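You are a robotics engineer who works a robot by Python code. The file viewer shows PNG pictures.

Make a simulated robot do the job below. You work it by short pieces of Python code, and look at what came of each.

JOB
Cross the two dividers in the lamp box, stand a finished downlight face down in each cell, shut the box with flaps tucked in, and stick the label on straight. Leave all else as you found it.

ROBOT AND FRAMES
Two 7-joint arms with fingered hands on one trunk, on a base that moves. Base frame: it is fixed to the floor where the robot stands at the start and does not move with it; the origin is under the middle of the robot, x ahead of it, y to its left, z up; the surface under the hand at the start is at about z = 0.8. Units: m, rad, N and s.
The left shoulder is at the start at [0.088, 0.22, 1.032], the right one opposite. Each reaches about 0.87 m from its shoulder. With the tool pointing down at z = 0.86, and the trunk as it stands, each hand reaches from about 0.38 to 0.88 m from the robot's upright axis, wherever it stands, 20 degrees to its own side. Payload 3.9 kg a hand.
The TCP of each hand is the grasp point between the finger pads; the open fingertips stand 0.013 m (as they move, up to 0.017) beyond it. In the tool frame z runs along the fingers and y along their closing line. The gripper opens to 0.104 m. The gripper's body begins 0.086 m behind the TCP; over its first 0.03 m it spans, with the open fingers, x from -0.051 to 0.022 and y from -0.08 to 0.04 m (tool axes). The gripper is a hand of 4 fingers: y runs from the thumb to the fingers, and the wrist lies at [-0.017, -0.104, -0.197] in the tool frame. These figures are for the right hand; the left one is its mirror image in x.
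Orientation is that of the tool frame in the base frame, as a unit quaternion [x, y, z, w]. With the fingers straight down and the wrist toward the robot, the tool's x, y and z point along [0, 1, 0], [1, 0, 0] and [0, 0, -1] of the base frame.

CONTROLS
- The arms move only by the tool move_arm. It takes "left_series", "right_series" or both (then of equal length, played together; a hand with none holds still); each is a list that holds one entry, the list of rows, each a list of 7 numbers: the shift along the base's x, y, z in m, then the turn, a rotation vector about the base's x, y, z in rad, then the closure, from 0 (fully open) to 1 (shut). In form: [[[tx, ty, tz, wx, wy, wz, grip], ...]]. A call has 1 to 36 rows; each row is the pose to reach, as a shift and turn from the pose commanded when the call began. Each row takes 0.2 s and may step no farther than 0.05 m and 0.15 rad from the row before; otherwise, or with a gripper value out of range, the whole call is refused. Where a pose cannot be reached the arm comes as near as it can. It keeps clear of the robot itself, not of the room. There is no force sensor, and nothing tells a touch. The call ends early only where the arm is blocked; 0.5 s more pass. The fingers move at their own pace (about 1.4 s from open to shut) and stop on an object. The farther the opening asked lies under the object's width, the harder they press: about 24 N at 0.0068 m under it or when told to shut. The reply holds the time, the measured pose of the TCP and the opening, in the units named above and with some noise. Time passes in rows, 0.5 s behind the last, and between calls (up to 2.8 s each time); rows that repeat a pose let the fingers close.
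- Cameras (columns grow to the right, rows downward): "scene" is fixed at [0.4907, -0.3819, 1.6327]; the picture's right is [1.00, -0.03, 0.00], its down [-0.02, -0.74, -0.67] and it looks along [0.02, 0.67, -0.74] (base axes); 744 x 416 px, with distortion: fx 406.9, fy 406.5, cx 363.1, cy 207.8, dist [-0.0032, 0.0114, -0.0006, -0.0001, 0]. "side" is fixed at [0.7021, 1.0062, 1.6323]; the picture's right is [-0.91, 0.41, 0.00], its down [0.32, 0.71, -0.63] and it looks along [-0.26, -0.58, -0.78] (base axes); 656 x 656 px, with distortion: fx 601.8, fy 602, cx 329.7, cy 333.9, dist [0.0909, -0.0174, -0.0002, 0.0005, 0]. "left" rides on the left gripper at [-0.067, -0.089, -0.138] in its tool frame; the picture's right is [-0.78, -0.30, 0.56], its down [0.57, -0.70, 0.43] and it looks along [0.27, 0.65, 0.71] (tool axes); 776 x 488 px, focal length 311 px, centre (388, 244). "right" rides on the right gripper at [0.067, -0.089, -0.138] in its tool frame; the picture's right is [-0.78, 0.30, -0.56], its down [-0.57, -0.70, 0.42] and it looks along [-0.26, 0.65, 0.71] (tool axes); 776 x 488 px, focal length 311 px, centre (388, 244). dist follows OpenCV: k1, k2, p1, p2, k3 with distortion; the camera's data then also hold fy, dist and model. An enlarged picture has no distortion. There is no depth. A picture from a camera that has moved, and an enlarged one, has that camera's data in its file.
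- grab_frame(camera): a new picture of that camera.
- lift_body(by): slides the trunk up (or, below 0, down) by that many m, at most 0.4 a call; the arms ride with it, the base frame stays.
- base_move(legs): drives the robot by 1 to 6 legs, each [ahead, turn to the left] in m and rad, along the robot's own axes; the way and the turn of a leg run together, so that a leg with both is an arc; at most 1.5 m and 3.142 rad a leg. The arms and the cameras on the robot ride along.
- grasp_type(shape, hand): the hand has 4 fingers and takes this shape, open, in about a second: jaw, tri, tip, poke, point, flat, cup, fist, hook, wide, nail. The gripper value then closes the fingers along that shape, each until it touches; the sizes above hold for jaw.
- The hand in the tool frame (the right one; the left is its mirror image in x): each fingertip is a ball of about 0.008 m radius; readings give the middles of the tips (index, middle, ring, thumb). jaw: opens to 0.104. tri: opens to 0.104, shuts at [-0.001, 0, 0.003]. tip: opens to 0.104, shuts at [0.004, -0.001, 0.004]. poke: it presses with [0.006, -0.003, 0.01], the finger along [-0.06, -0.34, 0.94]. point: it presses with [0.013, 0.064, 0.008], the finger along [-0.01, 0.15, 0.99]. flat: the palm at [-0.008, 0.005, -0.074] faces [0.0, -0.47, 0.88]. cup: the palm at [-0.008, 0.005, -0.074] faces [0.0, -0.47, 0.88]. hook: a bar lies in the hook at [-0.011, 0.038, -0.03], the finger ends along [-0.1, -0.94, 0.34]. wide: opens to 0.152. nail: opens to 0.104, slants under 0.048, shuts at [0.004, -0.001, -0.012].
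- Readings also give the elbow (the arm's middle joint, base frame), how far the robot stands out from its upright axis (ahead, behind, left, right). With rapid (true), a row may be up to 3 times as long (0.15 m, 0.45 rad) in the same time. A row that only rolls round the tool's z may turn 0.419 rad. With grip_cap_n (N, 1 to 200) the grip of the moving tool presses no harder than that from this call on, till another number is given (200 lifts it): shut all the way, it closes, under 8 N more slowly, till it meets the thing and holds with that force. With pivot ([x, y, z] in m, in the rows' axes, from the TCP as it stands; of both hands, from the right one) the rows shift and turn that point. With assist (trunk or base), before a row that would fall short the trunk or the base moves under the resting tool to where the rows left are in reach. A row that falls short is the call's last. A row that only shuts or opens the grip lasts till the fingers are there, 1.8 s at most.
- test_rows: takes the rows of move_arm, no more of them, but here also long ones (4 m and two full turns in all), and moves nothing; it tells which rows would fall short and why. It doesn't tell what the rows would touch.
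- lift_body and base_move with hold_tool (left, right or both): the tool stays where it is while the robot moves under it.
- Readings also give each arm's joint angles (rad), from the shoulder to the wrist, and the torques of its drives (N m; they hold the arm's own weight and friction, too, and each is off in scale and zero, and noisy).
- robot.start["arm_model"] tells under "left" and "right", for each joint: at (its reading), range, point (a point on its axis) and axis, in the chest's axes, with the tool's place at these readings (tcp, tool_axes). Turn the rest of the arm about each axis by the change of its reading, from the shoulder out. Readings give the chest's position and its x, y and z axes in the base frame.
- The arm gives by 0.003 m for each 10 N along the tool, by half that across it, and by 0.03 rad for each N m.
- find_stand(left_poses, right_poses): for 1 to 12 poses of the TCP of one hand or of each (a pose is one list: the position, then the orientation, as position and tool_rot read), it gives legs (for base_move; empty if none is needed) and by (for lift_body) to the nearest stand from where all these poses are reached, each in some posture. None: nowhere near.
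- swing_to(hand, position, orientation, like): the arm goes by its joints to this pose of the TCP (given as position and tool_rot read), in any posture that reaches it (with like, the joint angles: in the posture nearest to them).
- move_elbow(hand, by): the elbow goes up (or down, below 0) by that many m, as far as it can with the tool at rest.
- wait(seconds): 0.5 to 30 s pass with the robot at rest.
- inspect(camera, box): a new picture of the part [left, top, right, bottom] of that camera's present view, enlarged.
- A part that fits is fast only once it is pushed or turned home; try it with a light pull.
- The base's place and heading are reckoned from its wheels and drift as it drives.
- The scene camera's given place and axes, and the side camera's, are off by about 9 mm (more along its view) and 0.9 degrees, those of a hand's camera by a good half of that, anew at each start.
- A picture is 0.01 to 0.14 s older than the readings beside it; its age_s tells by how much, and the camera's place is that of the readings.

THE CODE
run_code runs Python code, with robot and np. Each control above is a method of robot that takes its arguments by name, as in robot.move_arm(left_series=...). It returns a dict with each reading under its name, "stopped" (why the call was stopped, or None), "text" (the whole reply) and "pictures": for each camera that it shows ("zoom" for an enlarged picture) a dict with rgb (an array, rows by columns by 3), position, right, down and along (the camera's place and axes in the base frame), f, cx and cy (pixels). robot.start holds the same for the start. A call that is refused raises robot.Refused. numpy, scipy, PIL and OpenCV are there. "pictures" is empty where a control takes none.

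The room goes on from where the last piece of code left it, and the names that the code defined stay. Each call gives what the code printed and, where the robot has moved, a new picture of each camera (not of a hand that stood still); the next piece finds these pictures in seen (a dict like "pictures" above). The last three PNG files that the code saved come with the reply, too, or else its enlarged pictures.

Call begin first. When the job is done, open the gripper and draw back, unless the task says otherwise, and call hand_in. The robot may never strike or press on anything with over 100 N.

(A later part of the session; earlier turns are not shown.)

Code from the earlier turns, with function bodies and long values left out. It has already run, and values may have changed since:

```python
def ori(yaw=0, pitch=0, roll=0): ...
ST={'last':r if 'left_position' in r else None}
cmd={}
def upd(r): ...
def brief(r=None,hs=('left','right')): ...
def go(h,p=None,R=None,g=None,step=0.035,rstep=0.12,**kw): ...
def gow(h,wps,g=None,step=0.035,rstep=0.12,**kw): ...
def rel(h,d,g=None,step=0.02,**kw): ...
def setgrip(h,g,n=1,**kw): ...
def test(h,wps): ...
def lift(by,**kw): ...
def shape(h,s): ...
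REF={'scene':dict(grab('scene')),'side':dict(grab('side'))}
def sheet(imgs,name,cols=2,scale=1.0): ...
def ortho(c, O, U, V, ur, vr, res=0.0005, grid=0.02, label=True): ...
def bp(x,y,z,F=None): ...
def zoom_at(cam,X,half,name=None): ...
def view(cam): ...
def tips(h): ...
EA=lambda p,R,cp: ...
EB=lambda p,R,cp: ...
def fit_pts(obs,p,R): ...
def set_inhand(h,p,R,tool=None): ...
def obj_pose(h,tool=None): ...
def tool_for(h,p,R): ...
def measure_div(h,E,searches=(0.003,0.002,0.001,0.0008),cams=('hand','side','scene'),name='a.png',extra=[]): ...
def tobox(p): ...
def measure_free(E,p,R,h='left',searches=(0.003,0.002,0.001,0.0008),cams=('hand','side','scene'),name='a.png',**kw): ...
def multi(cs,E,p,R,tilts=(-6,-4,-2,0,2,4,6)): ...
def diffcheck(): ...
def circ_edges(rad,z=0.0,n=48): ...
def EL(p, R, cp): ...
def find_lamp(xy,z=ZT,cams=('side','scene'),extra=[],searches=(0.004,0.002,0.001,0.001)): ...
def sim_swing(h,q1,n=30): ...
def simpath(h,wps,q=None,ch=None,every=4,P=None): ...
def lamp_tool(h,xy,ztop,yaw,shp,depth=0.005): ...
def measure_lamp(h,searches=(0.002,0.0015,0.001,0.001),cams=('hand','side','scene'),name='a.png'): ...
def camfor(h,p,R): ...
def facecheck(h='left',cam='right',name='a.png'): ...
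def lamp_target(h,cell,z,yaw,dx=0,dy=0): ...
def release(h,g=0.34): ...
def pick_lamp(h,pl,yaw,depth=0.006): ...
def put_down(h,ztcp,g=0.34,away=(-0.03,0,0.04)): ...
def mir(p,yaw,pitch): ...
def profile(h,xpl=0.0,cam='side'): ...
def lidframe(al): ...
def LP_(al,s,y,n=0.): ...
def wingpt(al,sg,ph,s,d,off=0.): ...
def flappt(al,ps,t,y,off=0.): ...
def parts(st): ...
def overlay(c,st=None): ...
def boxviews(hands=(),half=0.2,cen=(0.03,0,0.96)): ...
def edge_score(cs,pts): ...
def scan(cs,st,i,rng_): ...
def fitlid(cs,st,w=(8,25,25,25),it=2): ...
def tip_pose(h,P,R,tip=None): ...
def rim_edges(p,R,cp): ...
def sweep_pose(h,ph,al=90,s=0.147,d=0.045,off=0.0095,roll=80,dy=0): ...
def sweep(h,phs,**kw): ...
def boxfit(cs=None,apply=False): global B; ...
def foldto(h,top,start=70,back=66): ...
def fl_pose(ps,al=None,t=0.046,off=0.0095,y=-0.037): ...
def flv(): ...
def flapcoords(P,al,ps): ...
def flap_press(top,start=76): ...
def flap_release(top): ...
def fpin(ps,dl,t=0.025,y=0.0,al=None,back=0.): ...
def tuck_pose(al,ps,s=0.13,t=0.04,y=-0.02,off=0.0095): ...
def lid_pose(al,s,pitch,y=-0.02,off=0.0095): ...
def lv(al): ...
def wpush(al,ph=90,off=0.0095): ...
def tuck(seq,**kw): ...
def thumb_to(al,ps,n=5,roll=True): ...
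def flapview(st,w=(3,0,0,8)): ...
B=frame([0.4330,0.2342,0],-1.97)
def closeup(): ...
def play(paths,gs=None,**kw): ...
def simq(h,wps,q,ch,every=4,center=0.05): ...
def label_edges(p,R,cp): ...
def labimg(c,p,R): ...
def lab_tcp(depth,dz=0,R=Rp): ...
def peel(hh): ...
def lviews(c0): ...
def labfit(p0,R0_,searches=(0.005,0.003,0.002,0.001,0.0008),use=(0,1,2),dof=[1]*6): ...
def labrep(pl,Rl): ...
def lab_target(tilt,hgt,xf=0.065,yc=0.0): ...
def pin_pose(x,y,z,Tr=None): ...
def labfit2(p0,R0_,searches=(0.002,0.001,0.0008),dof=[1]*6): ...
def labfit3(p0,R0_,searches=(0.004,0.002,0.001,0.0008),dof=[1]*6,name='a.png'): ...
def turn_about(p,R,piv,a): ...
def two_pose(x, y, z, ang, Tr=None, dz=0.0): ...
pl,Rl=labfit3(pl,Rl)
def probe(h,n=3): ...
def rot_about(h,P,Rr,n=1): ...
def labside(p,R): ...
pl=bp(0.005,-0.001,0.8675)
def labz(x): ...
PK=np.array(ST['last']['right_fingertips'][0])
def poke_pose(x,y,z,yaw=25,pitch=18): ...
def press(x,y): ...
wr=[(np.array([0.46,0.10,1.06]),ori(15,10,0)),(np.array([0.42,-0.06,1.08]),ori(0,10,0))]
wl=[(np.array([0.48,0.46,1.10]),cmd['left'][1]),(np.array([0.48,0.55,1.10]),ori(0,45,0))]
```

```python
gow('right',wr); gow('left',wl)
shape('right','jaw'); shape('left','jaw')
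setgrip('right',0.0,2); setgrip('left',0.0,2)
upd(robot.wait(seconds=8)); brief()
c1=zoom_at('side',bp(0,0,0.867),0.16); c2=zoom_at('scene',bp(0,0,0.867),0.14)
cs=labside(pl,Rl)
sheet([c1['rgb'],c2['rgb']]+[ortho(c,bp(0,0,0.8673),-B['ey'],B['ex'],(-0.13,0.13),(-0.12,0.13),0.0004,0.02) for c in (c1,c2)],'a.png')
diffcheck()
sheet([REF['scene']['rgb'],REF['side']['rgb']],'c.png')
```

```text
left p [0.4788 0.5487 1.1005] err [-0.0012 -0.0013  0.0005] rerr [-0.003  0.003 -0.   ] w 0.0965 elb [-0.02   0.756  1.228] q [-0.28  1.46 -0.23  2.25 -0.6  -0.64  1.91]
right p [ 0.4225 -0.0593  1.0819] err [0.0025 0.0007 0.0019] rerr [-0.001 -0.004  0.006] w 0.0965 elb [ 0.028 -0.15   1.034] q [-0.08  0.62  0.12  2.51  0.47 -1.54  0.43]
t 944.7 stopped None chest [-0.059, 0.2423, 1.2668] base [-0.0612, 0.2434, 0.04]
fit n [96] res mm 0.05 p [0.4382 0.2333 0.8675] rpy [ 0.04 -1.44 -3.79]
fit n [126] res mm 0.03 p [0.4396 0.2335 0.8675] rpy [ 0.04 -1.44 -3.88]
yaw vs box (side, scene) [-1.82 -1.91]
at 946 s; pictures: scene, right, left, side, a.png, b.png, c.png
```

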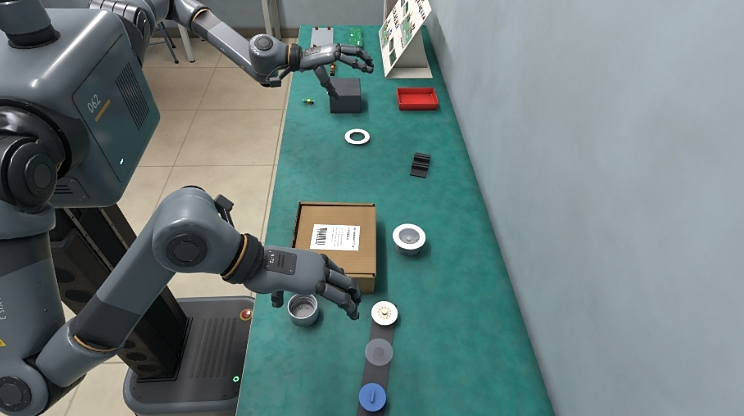

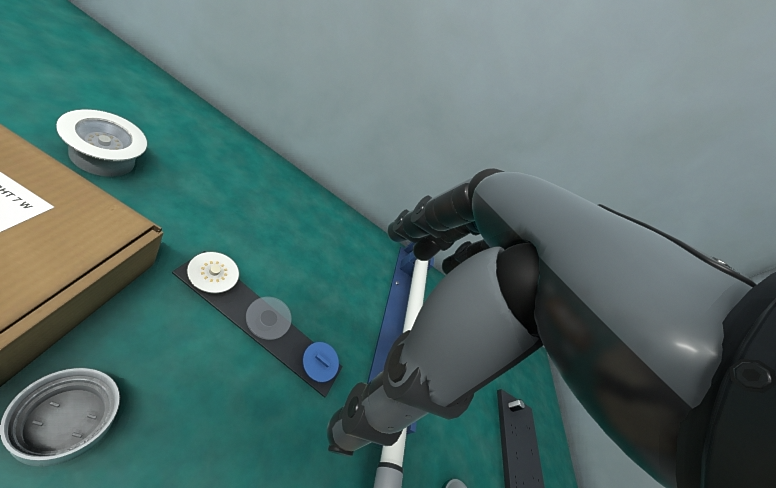

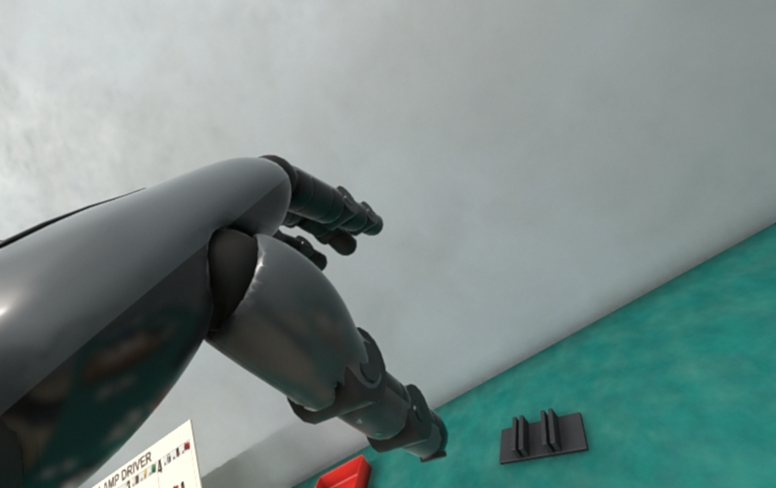

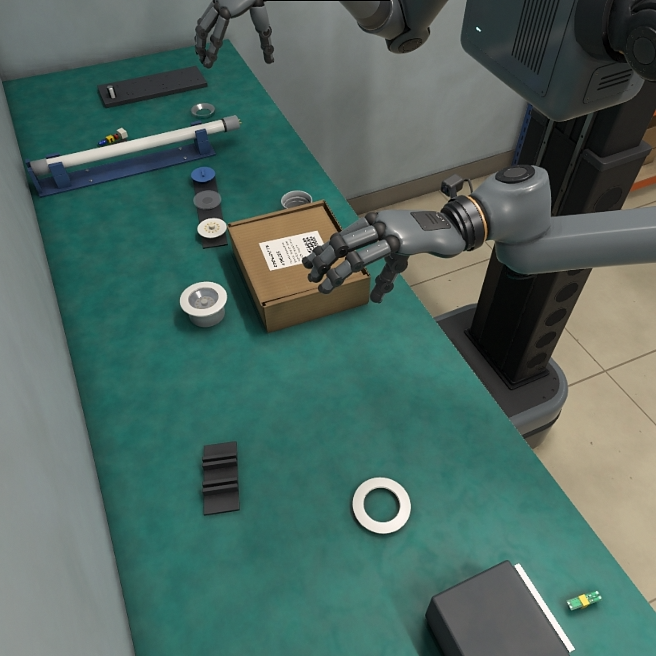

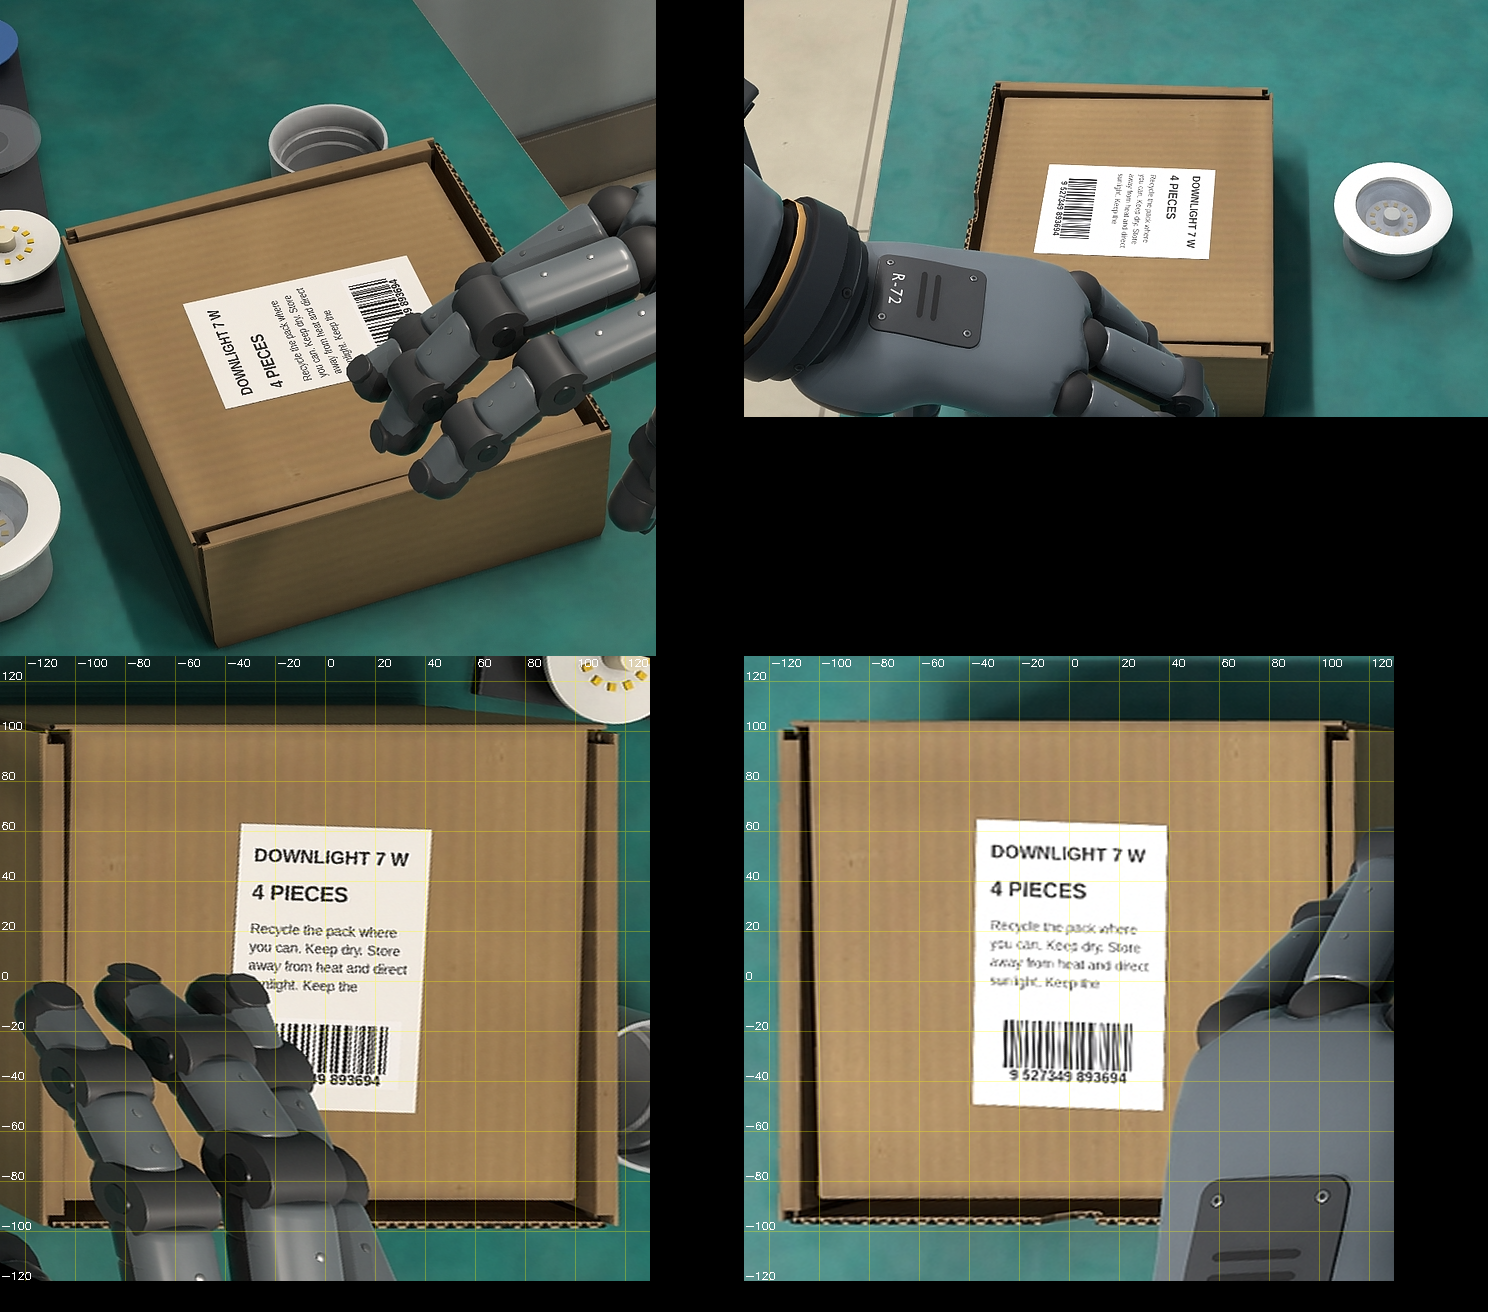

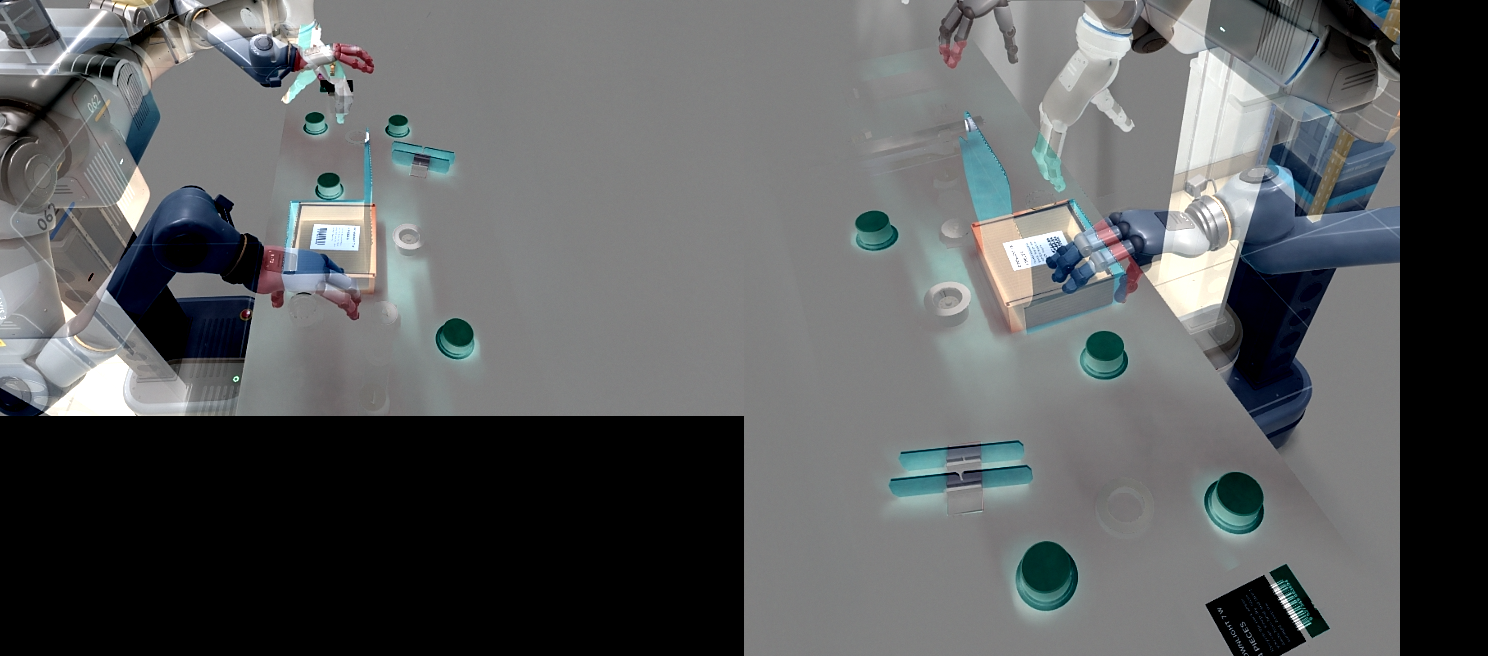

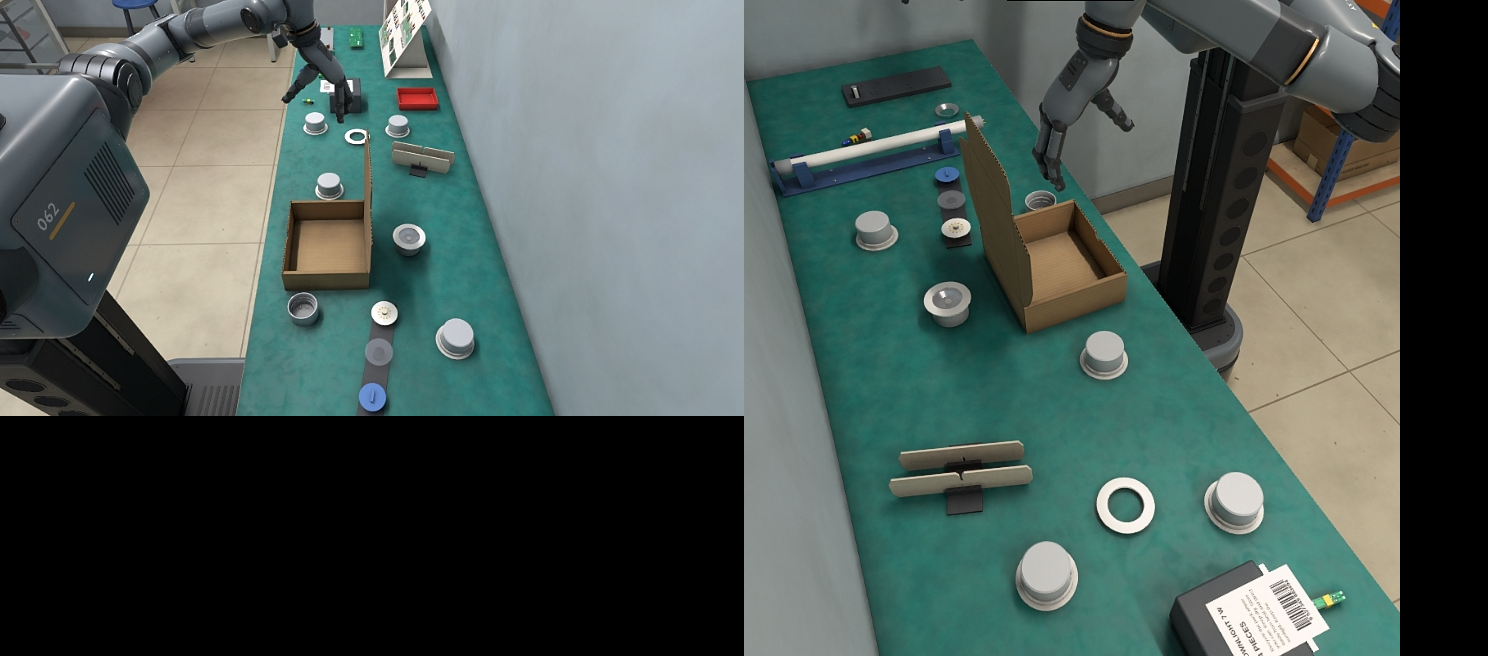

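Request:
hand_in()

```text
Handed in.
```

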